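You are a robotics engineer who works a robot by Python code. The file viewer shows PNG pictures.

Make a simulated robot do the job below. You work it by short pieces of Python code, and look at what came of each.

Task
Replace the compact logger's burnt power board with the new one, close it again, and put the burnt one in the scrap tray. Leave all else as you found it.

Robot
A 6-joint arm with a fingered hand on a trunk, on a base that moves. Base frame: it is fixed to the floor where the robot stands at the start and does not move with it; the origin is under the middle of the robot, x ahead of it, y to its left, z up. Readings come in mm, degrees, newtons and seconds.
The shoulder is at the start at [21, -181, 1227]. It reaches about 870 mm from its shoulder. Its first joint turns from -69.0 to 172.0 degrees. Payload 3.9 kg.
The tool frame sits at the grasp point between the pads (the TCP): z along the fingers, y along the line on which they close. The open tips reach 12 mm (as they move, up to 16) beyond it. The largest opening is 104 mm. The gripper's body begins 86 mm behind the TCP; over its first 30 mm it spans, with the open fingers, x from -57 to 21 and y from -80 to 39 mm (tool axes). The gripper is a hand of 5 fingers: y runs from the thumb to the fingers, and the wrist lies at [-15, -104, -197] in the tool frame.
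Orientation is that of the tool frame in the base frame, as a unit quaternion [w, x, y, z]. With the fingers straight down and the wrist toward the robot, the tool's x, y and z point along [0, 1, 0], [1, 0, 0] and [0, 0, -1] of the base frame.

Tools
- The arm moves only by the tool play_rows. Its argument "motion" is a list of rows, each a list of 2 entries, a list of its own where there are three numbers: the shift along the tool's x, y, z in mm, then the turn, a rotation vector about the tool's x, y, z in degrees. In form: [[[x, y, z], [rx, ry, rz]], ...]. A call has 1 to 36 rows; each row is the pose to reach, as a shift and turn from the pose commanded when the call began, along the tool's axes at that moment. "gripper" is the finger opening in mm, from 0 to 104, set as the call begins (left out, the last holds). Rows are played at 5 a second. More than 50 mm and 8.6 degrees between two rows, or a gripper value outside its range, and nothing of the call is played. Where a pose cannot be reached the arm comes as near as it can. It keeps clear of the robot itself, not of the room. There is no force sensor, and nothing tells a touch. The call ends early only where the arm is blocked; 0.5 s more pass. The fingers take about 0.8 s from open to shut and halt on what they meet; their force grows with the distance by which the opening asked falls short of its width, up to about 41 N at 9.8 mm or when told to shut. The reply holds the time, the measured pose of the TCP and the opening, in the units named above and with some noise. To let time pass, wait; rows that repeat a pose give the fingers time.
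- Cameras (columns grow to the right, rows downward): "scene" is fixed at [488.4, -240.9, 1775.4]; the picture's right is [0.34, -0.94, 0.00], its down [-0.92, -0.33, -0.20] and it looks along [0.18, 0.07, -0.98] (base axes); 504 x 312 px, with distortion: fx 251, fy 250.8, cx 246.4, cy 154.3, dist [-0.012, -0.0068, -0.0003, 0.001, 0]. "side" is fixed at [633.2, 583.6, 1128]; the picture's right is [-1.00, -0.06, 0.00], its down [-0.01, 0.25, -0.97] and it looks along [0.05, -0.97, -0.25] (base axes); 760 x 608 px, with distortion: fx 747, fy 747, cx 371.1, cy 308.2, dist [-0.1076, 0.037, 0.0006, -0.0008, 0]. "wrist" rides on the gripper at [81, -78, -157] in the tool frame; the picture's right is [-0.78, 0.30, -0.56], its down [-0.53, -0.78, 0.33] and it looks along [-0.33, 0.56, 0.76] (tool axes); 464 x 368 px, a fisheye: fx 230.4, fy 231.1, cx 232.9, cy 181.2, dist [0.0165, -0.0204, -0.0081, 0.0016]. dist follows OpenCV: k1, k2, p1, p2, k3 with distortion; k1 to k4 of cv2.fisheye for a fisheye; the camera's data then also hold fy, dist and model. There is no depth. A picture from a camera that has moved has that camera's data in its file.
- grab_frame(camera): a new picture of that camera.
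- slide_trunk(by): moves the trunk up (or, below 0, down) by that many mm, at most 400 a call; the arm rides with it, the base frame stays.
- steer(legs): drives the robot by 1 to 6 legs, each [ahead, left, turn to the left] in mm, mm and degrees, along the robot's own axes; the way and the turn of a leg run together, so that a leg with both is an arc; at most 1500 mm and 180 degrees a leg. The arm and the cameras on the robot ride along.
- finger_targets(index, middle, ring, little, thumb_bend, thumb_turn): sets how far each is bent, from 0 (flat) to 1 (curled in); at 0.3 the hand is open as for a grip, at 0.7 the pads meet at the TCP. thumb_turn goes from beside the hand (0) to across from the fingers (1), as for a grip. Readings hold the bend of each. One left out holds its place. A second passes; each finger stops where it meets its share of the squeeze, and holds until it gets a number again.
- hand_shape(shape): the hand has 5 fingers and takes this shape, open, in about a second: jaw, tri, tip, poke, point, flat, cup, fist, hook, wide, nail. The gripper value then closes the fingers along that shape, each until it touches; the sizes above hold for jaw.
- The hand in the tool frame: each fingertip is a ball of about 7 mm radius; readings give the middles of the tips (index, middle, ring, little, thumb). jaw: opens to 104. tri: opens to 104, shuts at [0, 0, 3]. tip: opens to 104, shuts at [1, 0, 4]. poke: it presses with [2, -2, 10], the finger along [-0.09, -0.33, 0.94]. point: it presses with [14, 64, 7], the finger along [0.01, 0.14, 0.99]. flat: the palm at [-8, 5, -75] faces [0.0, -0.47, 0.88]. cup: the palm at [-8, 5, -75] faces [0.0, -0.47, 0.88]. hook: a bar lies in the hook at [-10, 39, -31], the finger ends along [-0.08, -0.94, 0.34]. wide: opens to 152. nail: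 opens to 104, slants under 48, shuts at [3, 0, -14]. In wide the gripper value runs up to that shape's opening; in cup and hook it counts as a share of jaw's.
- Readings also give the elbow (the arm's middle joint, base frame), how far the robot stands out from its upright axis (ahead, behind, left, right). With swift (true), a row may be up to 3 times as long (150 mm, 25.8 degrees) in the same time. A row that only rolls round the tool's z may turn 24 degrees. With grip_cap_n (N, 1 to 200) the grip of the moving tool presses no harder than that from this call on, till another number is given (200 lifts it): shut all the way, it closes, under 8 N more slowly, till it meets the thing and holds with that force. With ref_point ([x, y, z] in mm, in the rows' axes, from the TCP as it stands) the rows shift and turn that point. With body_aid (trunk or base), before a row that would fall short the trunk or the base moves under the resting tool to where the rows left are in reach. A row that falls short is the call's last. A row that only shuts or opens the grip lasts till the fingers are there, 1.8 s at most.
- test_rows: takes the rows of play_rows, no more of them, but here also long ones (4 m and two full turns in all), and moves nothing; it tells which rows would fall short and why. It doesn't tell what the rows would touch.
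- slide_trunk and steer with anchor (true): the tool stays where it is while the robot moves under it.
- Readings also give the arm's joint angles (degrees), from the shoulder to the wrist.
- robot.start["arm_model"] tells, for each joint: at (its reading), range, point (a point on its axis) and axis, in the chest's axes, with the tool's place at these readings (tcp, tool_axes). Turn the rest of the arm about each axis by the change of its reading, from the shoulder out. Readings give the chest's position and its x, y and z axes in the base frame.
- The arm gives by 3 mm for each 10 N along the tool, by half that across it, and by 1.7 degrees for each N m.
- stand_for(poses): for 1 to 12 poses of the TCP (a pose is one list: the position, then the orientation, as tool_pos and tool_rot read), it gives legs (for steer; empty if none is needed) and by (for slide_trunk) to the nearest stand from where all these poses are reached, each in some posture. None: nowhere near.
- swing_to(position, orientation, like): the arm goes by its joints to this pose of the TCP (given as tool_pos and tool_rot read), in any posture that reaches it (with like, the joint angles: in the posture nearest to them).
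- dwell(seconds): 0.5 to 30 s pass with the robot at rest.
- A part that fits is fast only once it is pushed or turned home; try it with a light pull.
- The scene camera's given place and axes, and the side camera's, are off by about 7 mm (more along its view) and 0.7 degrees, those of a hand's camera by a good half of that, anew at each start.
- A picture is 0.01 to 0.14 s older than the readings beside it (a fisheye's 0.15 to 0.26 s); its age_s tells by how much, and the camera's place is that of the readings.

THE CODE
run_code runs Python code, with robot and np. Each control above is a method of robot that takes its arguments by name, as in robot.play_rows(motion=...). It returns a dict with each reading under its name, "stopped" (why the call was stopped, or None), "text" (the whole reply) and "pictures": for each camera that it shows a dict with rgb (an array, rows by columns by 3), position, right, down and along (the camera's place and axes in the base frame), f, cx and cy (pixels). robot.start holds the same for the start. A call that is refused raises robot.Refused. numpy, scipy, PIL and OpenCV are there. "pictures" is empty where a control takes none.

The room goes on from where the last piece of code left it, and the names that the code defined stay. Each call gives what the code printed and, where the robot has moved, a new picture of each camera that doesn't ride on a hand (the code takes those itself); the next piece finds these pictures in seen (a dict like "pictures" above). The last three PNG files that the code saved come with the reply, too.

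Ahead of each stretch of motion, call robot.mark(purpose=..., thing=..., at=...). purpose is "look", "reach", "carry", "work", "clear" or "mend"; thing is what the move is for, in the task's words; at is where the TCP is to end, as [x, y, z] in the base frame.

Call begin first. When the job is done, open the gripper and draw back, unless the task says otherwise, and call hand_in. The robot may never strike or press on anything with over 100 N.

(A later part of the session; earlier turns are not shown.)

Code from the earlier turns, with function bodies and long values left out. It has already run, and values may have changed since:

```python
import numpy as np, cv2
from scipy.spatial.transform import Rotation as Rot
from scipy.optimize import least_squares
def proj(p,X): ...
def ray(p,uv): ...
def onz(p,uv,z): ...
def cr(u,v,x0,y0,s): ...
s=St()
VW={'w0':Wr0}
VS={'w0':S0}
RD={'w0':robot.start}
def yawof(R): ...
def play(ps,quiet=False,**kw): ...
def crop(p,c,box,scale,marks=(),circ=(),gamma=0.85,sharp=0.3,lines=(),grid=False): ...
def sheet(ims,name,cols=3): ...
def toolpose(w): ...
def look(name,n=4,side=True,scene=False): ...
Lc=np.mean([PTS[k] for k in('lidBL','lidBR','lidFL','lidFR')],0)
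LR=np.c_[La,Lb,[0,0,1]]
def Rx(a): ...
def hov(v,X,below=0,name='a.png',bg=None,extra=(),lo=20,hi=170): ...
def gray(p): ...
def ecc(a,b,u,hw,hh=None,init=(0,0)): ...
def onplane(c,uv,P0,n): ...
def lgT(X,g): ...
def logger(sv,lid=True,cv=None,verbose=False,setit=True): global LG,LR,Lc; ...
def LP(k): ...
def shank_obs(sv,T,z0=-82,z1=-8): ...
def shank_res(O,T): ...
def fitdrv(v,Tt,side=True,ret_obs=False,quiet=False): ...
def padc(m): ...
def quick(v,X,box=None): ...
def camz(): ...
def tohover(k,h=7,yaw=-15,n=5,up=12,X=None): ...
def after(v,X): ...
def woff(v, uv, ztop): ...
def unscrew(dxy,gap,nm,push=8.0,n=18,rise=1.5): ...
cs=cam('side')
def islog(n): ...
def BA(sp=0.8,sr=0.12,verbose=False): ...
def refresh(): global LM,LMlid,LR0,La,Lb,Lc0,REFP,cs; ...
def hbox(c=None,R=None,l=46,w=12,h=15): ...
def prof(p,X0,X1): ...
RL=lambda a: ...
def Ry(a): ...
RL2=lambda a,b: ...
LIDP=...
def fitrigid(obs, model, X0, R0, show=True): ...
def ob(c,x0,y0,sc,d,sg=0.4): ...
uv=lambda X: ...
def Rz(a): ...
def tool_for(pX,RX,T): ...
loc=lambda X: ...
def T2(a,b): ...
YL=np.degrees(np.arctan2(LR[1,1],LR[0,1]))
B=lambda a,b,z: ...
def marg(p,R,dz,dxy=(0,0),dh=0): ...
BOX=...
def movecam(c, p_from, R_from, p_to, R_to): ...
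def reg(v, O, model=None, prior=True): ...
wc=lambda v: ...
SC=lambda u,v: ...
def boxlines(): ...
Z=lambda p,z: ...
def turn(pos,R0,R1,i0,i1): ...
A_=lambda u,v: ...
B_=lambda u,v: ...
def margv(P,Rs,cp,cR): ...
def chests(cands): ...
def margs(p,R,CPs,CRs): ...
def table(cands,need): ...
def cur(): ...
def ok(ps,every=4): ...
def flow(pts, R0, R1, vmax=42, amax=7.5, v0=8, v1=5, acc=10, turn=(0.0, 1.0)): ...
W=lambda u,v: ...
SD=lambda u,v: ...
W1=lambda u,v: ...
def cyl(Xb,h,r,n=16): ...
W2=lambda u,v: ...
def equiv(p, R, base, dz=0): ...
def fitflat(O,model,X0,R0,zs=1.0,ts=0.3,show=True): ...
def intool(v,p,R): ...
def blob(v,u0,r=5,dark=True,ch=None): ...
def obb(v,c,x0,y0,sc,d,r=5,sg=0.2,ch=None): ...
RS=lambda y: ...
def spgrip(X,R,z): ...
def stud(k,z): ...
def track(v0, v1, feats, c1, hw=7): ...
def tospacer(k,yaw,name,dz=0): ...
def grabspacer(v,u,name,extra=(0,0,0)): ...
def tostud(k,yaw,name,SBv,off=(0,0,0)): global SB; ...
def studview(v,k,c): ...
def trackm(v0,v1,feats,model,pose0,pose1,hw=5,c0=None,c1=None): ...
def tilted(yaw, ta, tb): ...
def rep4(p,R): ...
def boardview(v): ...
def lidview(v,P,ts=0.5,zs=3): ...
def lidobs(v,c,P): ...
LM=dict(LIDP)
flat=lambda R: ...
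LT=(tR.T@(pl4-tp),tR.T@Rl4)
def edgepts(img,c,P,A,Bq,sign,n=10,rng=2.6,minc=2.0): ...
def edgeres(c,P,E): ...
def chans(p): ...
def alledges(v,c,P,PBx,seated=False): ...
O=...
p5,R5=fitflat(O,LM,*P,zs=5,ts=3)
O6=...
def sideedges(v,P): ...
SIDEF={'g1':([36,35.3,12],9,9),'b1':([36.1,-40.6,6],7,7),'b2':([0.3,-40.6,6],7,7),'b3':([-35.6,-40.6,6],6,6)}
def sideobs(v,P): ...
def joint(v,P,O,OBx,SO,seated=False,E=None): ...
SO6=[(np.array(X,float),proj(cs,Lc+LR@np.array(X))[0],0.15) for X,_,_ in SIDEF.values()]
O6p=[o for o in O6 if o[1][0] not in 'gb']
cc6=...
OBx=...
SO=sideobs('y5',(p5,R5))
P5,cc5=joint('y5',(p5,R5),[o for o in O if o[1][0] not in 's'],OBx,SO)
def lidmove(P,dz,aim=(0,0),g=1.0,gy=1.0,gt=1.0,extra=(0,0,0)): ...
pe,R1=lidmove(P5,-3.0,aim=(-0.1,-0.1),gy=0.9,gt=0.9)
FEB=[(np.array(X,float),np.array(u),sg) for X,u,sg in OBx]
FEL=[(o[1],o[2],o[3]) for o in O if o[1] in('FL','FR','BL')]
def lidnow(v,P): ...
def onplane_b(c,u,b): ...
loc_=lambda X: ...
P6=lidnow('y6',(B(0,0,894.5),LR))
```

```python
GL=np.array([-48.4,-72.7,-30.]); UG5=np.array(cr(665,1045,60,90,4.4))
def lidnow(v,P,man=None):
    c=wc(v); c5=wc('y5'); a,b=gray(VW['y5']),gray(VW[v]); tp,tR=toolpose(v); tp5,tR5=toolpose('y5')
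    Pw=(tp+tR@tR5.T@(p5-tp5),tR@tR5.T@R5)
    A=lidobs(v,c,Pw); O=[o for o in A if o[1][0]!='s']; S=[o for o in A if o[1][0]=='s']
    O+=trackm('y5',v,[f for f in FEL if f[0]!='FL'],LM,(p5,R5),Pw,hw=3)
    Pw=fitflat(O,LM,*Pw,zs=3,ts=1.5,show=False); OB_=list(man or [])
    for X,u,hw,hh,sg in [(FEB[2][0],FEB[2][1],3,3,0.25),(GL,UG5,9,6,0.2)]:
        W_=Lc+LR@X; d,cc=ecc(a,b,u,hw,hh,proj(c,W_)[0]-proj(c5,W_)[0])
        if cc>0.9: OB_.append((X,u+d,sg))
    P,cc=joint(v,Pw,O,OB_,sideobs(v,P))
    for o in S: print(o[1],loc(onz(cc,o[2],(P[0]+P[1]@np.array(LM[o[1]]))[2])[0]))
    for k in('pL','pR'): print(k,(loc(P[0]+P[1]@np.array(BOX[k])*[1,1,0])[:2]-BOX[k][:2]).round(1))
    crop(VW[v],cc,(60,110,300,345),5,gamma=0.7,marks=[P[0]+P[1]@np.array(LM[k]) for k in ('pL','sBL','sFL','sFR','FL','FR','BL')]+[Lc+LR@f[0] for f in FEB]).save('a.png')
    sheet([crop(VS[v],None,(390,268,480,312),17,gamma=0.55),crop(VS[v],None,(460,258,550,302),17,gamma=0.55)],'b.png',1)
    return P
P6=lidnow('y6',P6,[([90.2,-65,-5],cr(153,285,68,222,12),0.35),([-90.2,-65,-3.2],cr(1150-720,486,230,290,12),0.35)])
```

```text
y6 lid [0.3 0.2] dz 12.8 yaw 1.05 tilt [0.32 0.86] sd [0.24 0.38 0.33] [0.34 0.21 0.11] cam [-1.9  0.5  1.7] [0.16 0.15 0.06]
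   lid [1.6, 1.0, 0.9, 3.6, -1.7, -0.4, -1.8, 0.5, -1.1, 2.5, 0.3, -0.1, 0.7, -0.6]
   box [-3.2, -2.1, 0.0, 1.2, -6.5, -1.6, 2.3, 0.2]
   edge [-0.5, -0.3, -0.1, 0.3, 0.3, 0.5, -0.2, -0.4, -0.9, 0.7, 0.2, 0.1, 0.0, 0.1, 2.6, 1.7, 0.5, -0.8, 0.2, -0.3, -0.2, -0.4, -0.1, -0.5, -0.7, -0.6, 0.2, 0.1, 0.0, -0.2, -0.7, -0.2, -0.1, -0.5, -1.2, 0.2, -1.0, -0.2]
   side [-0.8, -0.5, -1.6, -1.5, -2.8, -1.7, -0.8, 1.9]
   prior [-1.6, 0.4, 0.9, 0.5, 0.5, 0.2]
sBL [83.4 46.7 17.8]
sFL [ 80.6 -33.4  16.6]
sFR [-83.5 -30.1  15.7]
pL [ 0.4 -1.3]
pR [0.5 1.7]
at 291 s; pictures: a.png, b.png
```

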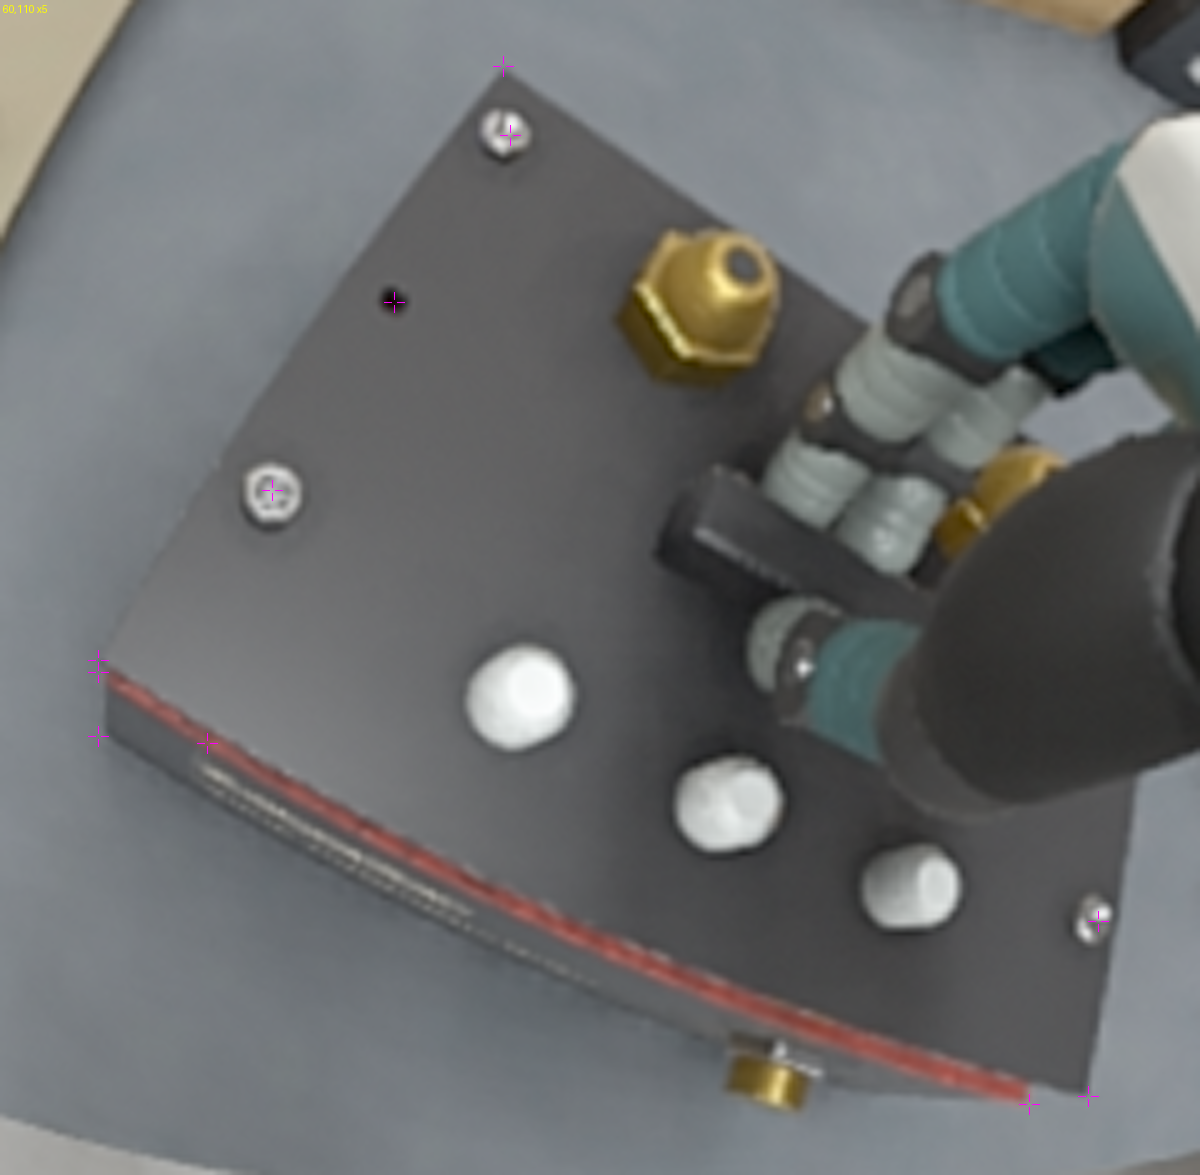

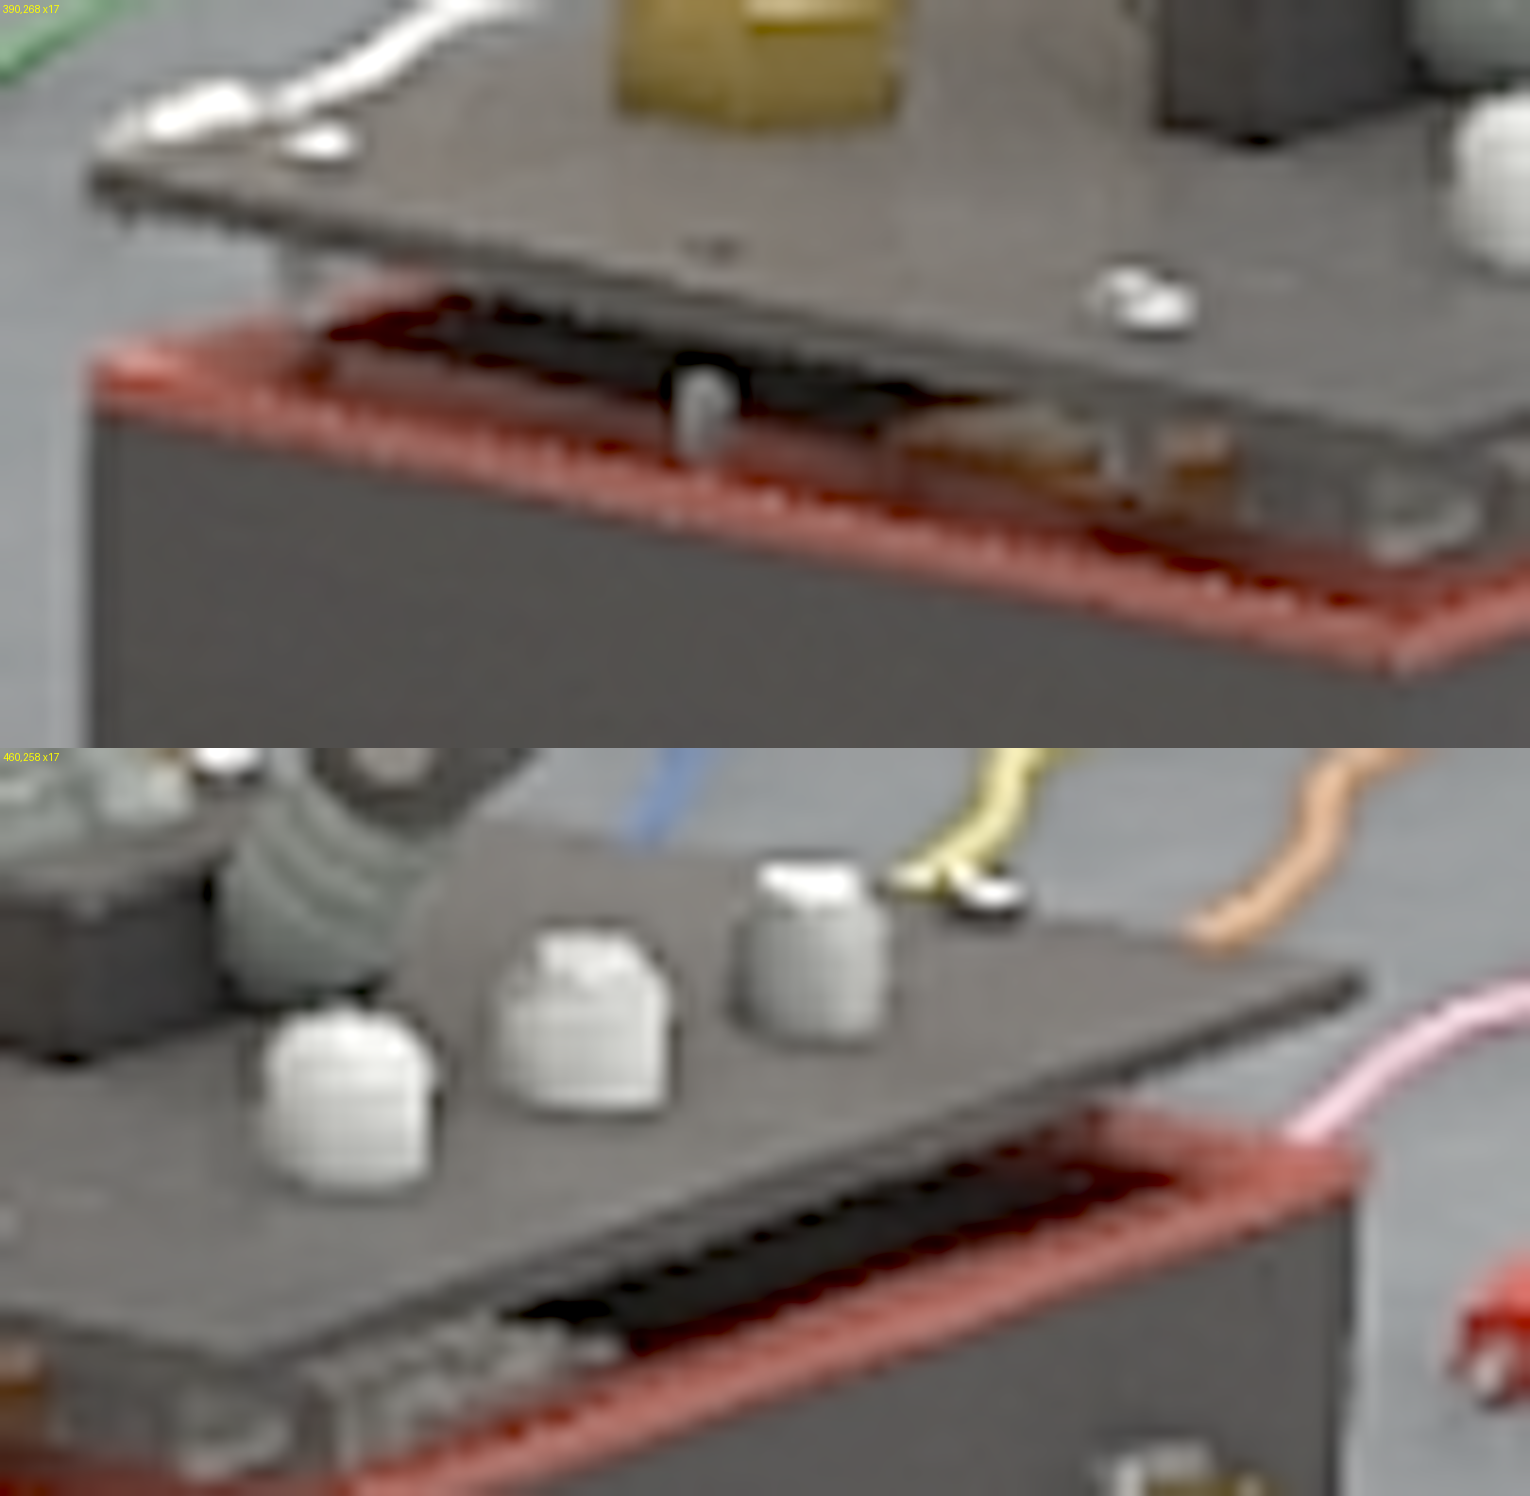

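```python
pe,R1=lidmove(P6,-3.0,aim=(-0.2,0.0),gy=0.85,gt=0.0); print(pe-s.p,yawof(R1))
R0=s.R.copy(); Rh=Rot.from_rotvec(Rot.from_matrix(R1@R0.T).as_rotvec()/2).as_matrix()@R0
play([(pe+[0,0,2.2],Rh),(pe+[0,0,1],R1),(pe,R1),(pe,R1),(pe,R1)])
look('y7',6,True); P7=lidnow('y7',(B(0,0,893),LR)); print(RD['y7']['fingertips'])
```

```text
[-0.53 -0.28 -3.  ] -36.685820982460264
t 292.4 stop None pos [ 550.  -472.6  908. ] err [-2.86 -0.99  2.36] rerr [-0.19  0.02  0.3 ] yaw -36.4 w 7.3 q [-19.9, 61.7, 0.0, 86.4, 37.0, -27.0, 35.3]
y7 tool [ 550.64 -473.02  907.99] minus cmd [-2.22 -1.42  2.35] [-0.09 -0.06  0.27]
y7 lid [-2.   0.3] dz 8.6 yaw 0.61 tilt [0.47 0.61] sd [0.16 0.27 0.25] [0.3  0.19 0.12] cam [-1.6  1.6  1.3] [-0.05  0.42  0.03]
   lid [2.3, -0.2, 1.1, 2.5, -1.1, -2.8, -1.7, -1.5, -0.9, 1.2, 0.6, -0.7, 1.1, -0.2]
   box [-7.7, -1.4, 0.2, 0.5]
   edge [-0.5, -0.2, -0.2, 0.2, 0.2, 0.4, -0.2, -0.7, -0.9, 0.7, 0.4, 0.4, 0.6, 0.3, 2.8, 2.3, 1.7, 1.1, 0.5, 0.3, -0.4, -0.1, -0.4, -0.3, -0.7, -0.2, -0.4, 0.1, 0.4, -0.1, -0.6, -0.1, 0.1, -0.2, -0.8, -0.1, -0.8, -0.0]
   side [-0.5, -0.1, -0.9, -1.4, -0.7, -0.4, -0.4, 1.2]
   prior [-1.3, 1.3, 0.6, -0.2, 1.4, 0.1]
sBL [80.7 47.4 13.6]
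sFL [ 78.5 -33.3  12.7]
sFR [-85.8 -30.9  11.4]
pL [-1.9 -0.6]
pR [-1.9  1.1]
[[7.6, 9.2, 4.5], [-8.1, 8.4, 3.3], [-24.5, -3.8, -64.9], [-37.4, -5.1, -70.3], [0.3, -14.7, 3.0]]
at 292 s; pictures: scene, side, a.png, b.png
```

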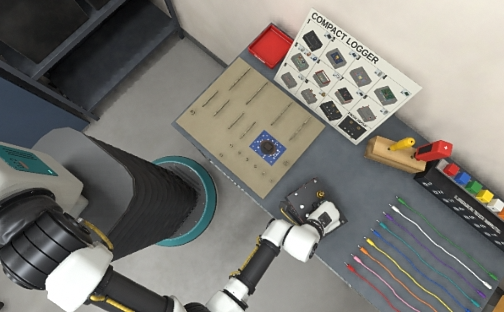

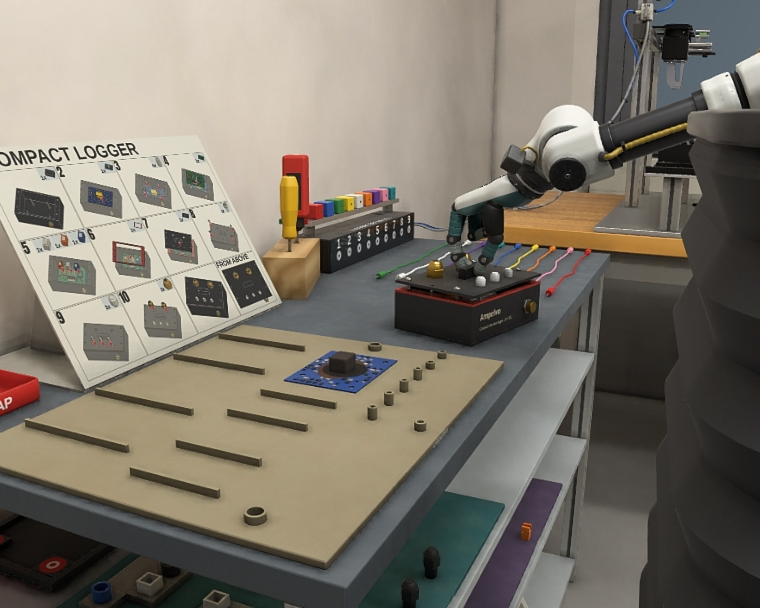

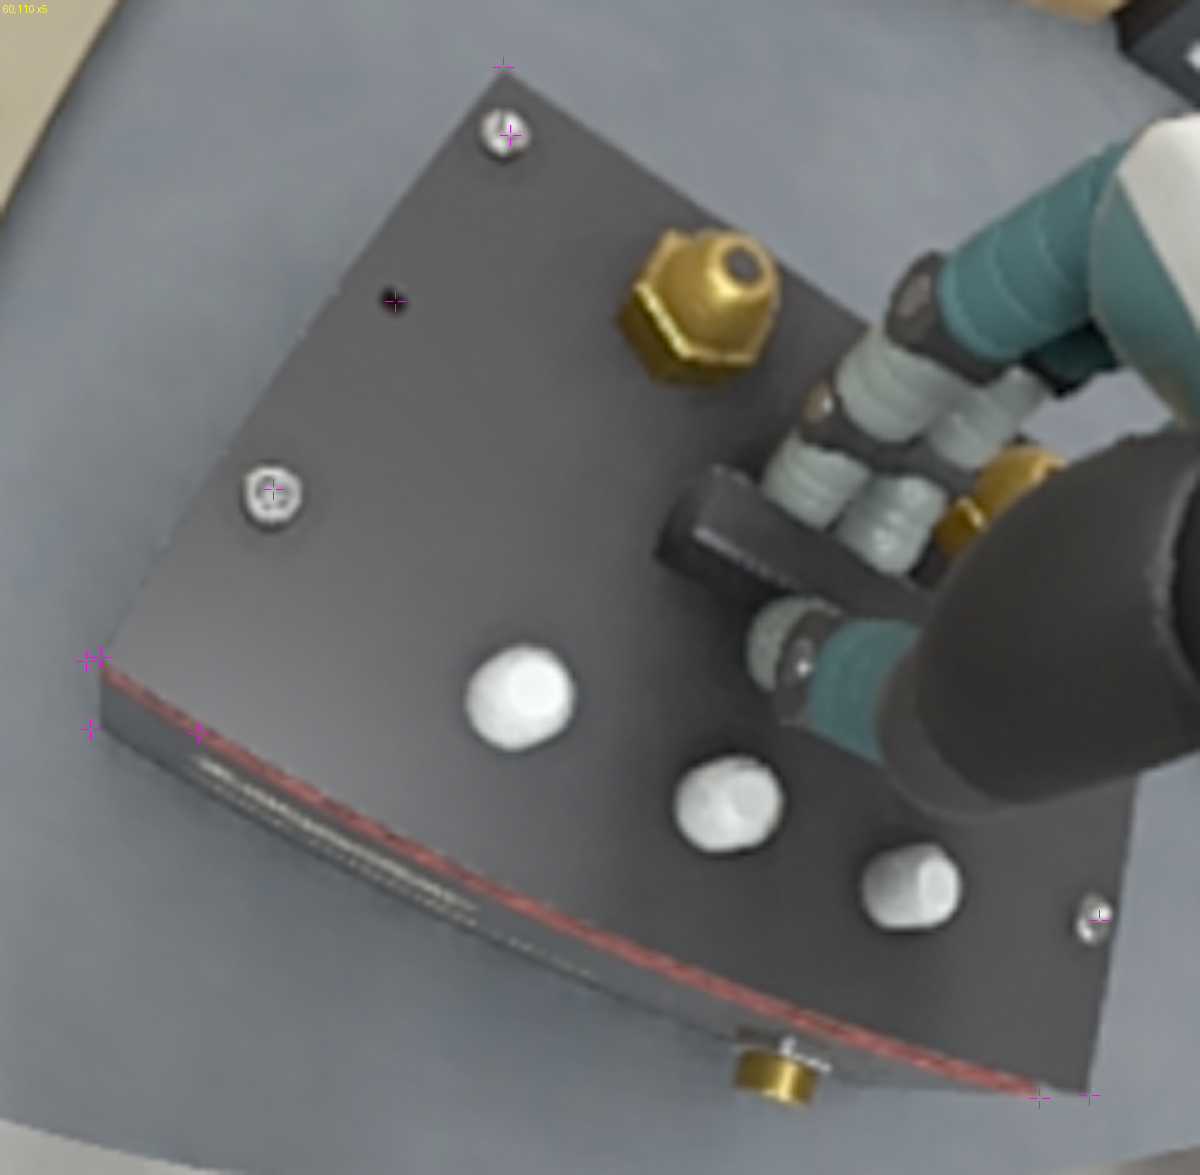

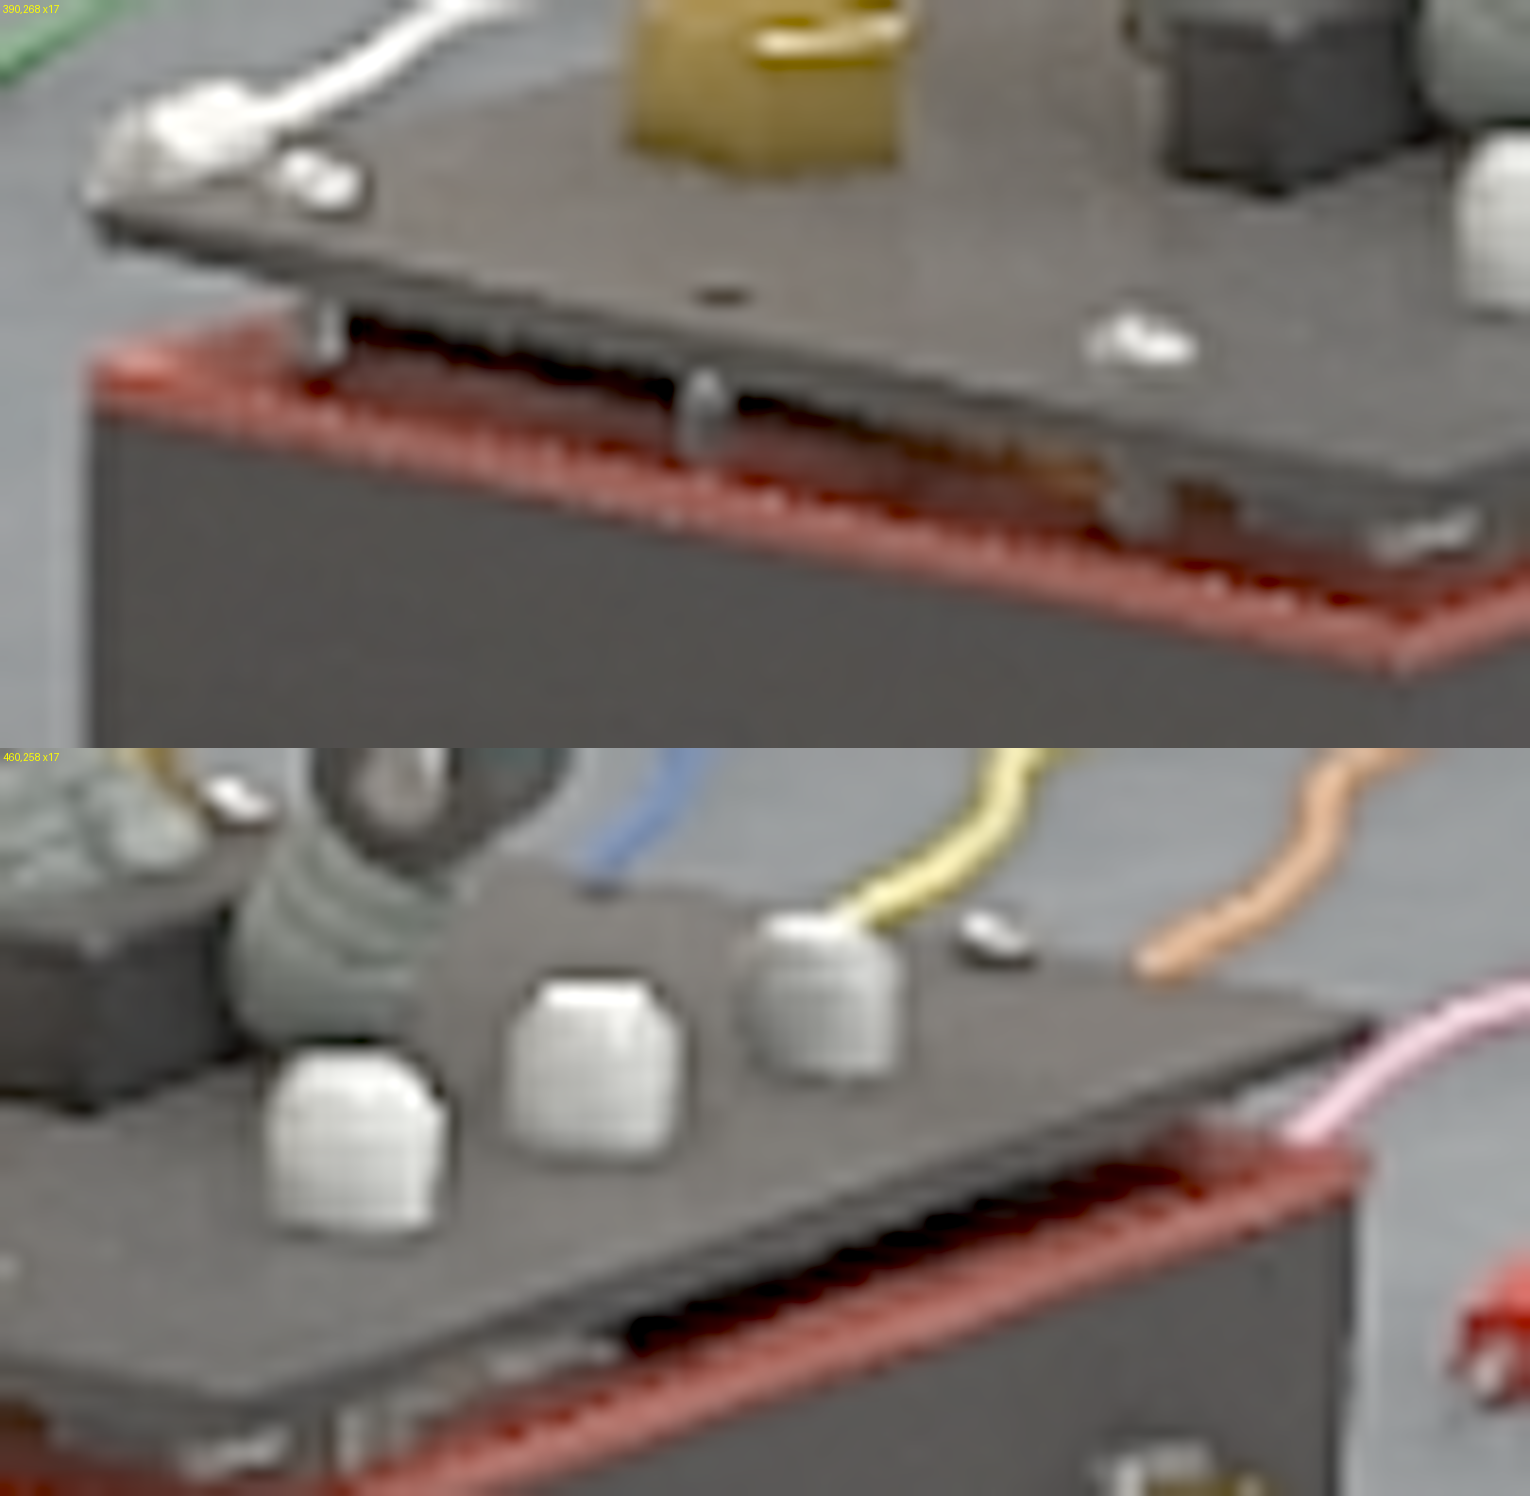

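```python
R1=Rz(-0.65)@s.R; pe=s.p+LR@[1.2,0.2,0]+[0,0,-1.8]
play([(pe+[0,0,1.8],R1),(pe+[0,0,1.2],R1),(pe,R1),(pe,R1),(pe,R1)])
look('y8',6,True); P8=lidnow('y8',(B(0,0,890),LR)); print(RD['y8']['fingertips'])
```

```text
t 293.5 stop None pos [ 551.2 -472.2  907.5] err [-2.56 -1.42  3.66] rerr [ 0.07 -0.16  0.04] yaw -37.3 w 8.7 q [-19.2, 60.9, 0.0, 86.2, 35.7, -27.9, 36.2]
y8 tool [ 551.98 -472.81  906.86] minus cmd [-1.77 -2.03  3.02] [-0.03 -0.05 -0.1 ]
y8 lid [-0.2  1.2] dz 7.9 yaw -1.91 tilt [0.95 2.17] sd [0.23 0.31 0.29] [0.28 0.2  0.14] cam [-1.8  0.9  1.2] [ 0.06 -0.01 -0.19]
   lid [1.2, 2.0, -0.2, 2.8, -1.5, 1.1, -0.8, -0.3, 0.1, 1.1, 0.7, -0.8]
   box [-3.3, -2.1, 0.7, 0.3]
   edge [-0.3, -0.1, -0.0, 0.0, 0.0, 0.1, -0.4, -0.6, -0.9, 0.7, 0.5, -0.3, -0.2, -0.5, 0.6, 0.0, -1.2, -0.3, 0.3, -1.4, -1.0, -0.7, 0.1, 0.8, 0.1, 0.3, 0.3, 0.4, -0.2, -0.5, -0.3, -0.9, -2.2]
   side [-1.8, -0.5, 0.8, -0.5, -1.6, -0.9, -2.0, 2.6]
   prior [-1.5, 0.8, 0.6, 0.2, -0.0, -0.6]
sBL [80.1 51.9 14.9]
sFL [ 82.  -28.1  11.8]
sFR [-85.3 -32.7   9.1]
pL [-0.5  3.8]
pR [-0.4 -1.5]
[[9.3, 9.0, 3.4], [-7.6, 8.2, 3.2], [-24.5, -3.8, -64.9], [-37.4, -5.1, -70.3], [0.3, -14.7, 3.0]]
at 294 s; pictures: scene, side, a.png, b.png
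```

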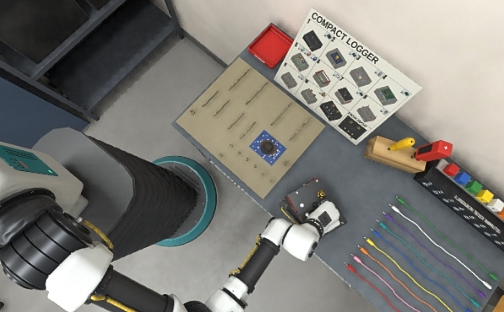

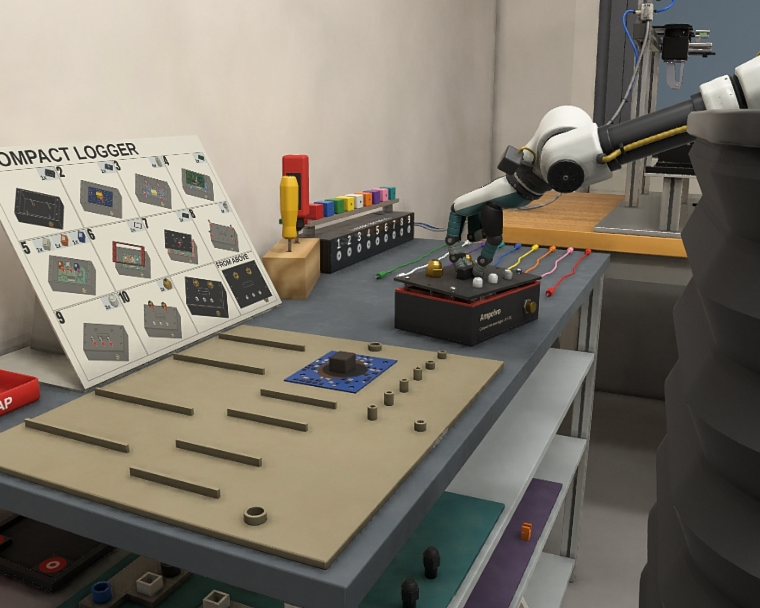

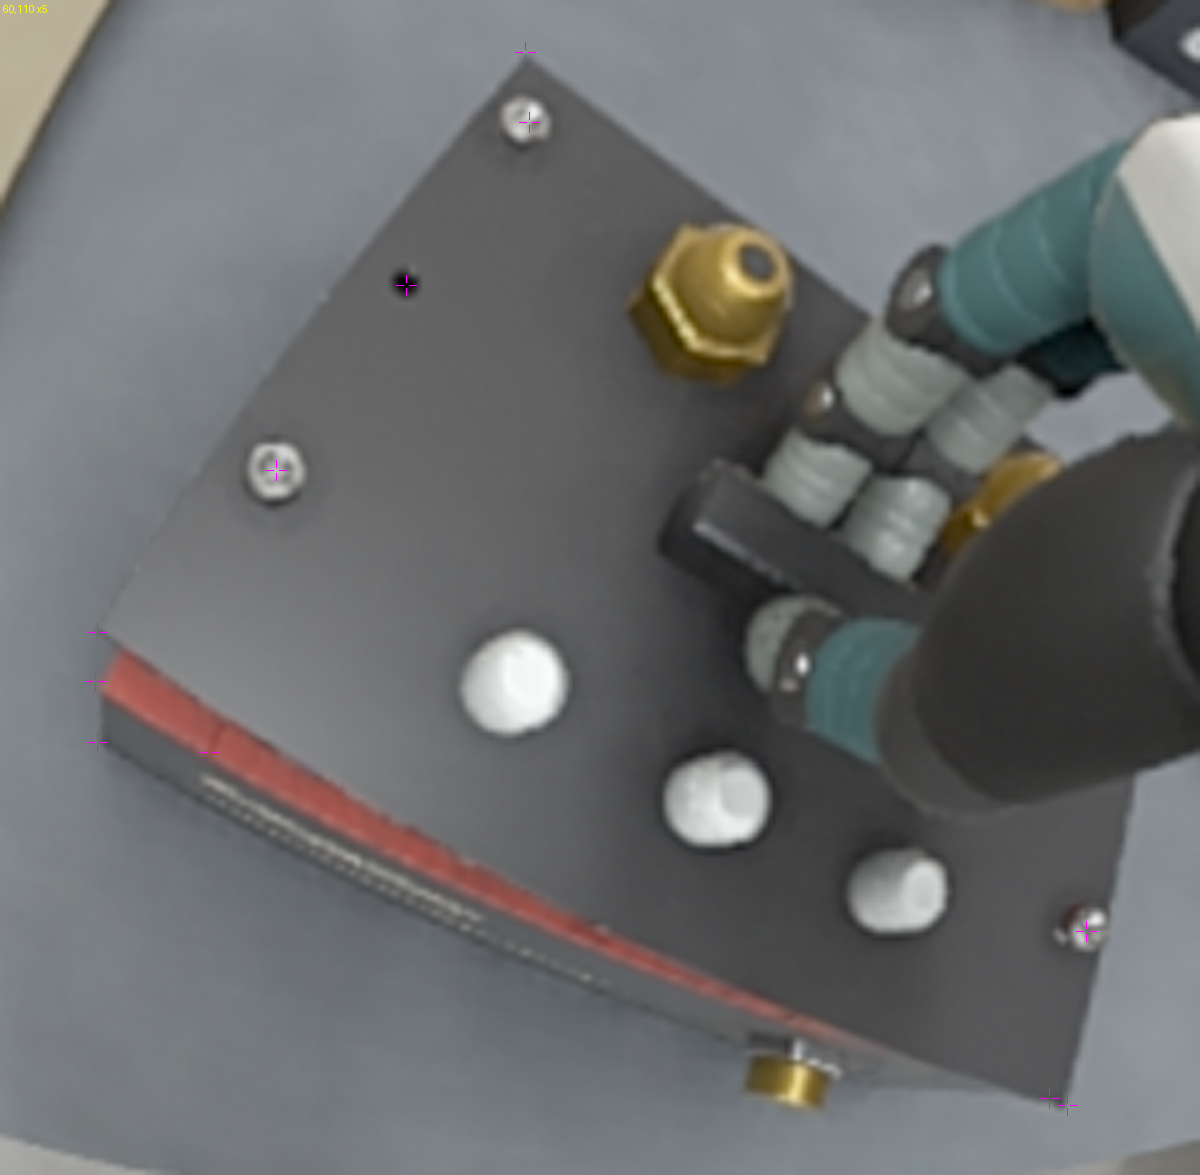

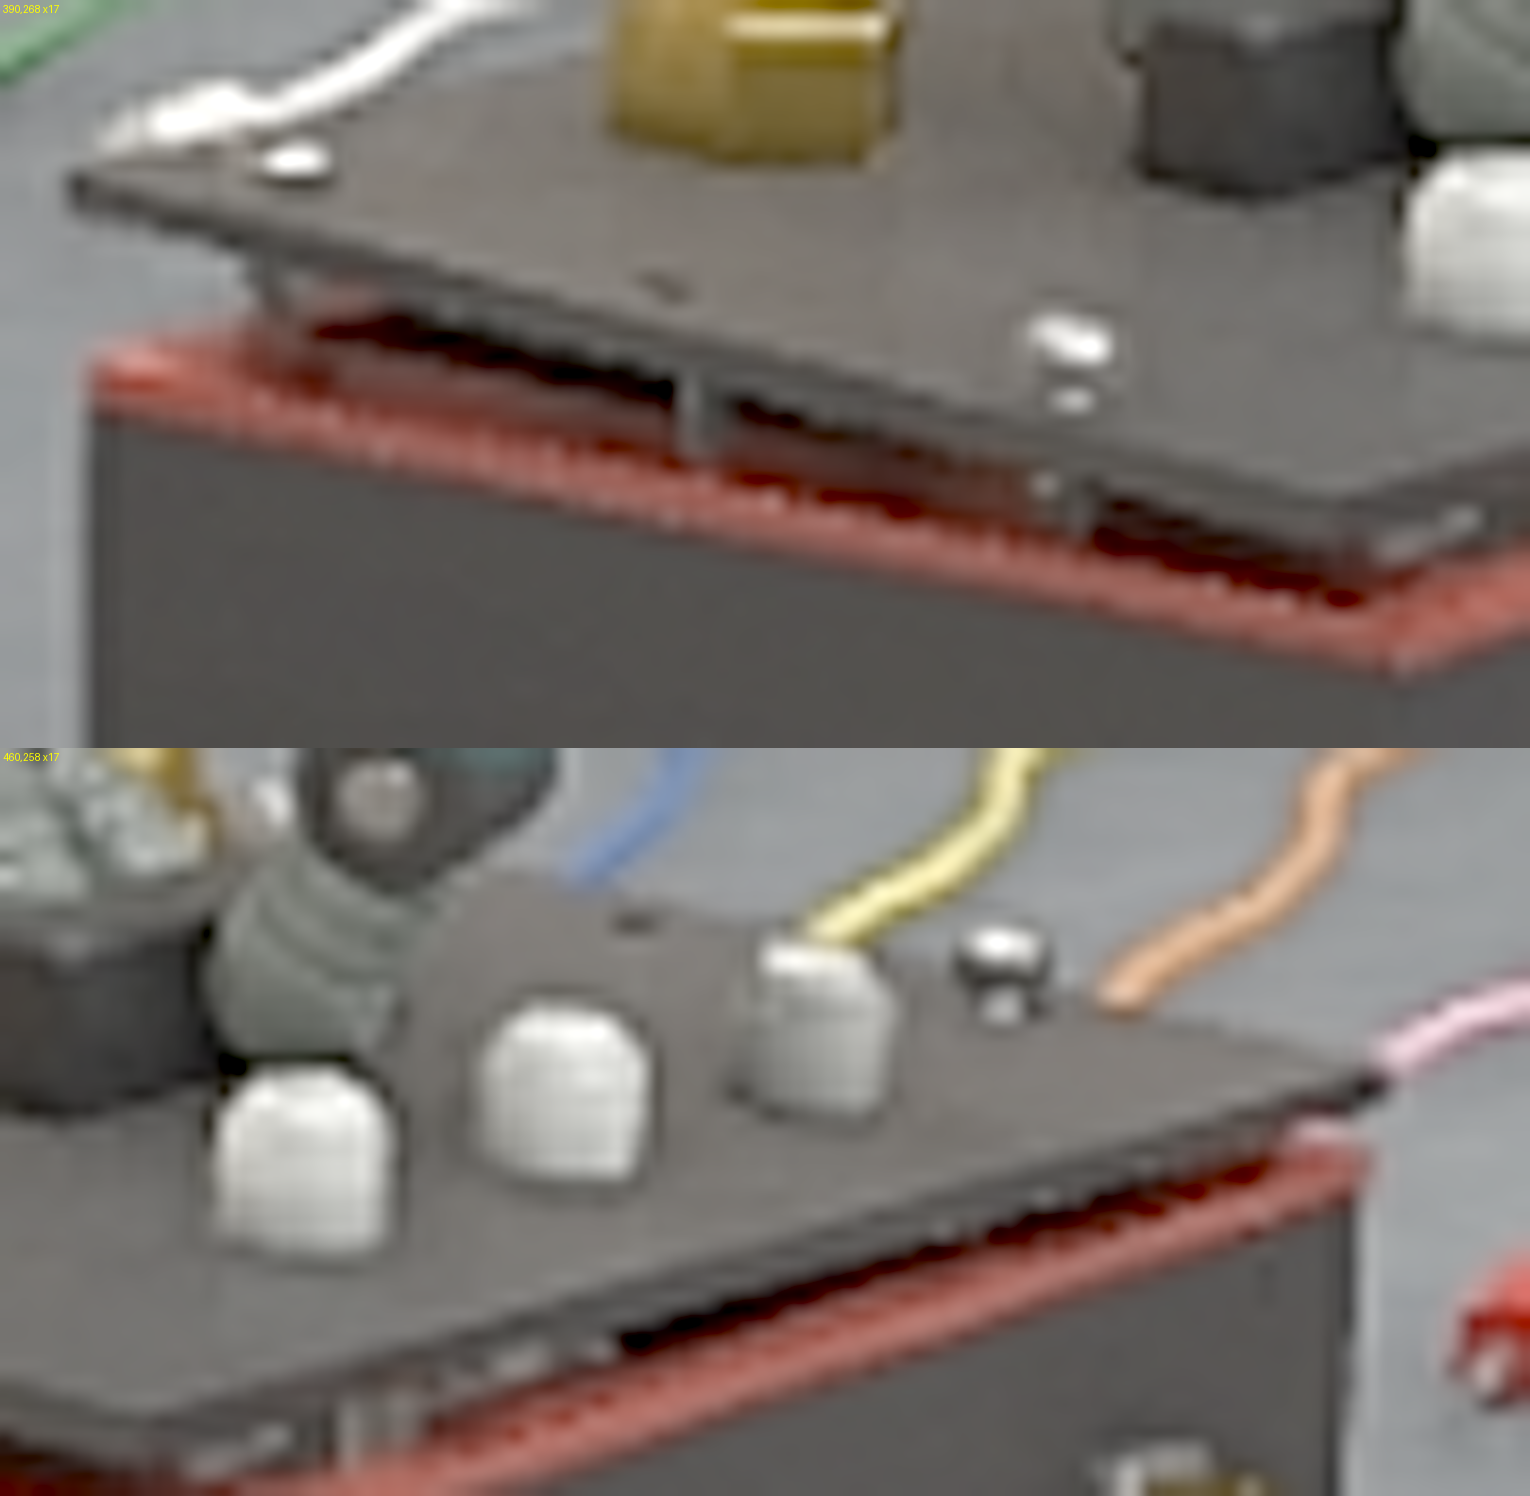

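```python
pe,R1=lidmove(P8,+1.8,aim=(-0.2,0.3),gy=1.0,gt=0.9); print(pe-s.p,yawof(R1),np.degrees(R1[2,:2]))
R0=s.R.copy(); p0=s.p.copy(); rv=Rot.from_matrix(R1@R0.T).as_rotvec(); Rf_=lambda f:Rot.from_rotvec(rv*f).as_matrix()@R0
robot.mark(purpose='mend',thing='lid',at=pe.round(1).tolist())
play([(Z(p0+(pe-p0)*0.3,pe[2]),Rf_(0.3)),(Z(p0+(pe-p0)*0.7,pe[2]),Rf_(0.7)),(pe,R1),(pe,R1),(pe,R1)])
look('y9',6,True); P9=lidnow('y9',(B(0,0,893),LR)); print(RD['y9']['fingertips'])
```

```text
[-0.19  0.47  1.71] -35.3512409874244 [-0.43  5.71]
t 294.6 stop None pos [ 552.4 -471.1  907.1] err [-1.16 -0.78  1.55] rerr [-0.31 -0.37 -0.42] yaw -35.8 w 8.7 q [-18.1, 61.5, 0.0, 86.4, 39.9, -30.1, 31.0]
y9 tool [ 553.25 -472.81  907.95] minus cmd [-0.31 -2.49  2.41] [-0.28 -0.44 -0.21]
y9 lid [0.2 0.9] dz 9.0 yaw -0.39 tilt [0.35 0.89] sd [0.19 0.26 0.27] [0.29 0.2  0.12] cam [-0.9  0.5  1.3] [-0.09  0.11 -0.27]
   lid [0.8, 1.8, 0.0, 2.7, -0.9, 1.1, -0.6, -0.6, 0.0, 1.5, 0.8, -0.8]
   box [-4.9, -4.8, -0.0, 1.3]
   edge [-0.2, -0.4, 0.1, 0.2, 0.1, 0.1, -0.4, -0.6, -0.8, 0.6, 0.5, -0.3, -0.3, -0.4, 0.7, 0.1, 0.1, -0.6, -0.7, -0.1, -0.6, -0.4, -0.1, -0.0, 0.4, 0.3, 0.2, -0.2, -0.1, -0.2, -0.1, 0.2, 0.2, -0.0, -0.9, -0.8, -0.7, -1.8]
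   side [-1.4, -0.6, -0.0, -1.1, -2.2, -0.1, -2.2, 1.0]
   prior [-0.8, 0.4, 0.6, -0.3, 0.4, -0.9]
sBL [81.6 49.7 14.1]
sFL [ 81.5 -29.9  12.8]
sFR [-85.4 -29.6  11.8]
pL [0.1 1.4]
pR [0.1 0.3]
[[9.3, 9.0, 3.4], [-7.6, 8.2, 3.2], [-24.5, -3.8, -64.9], [-37.4, -5.1, -70.3], [0.3, -14.7, 3.0]]
at 295 s; pictures: scene, side, a.png, b.png
```

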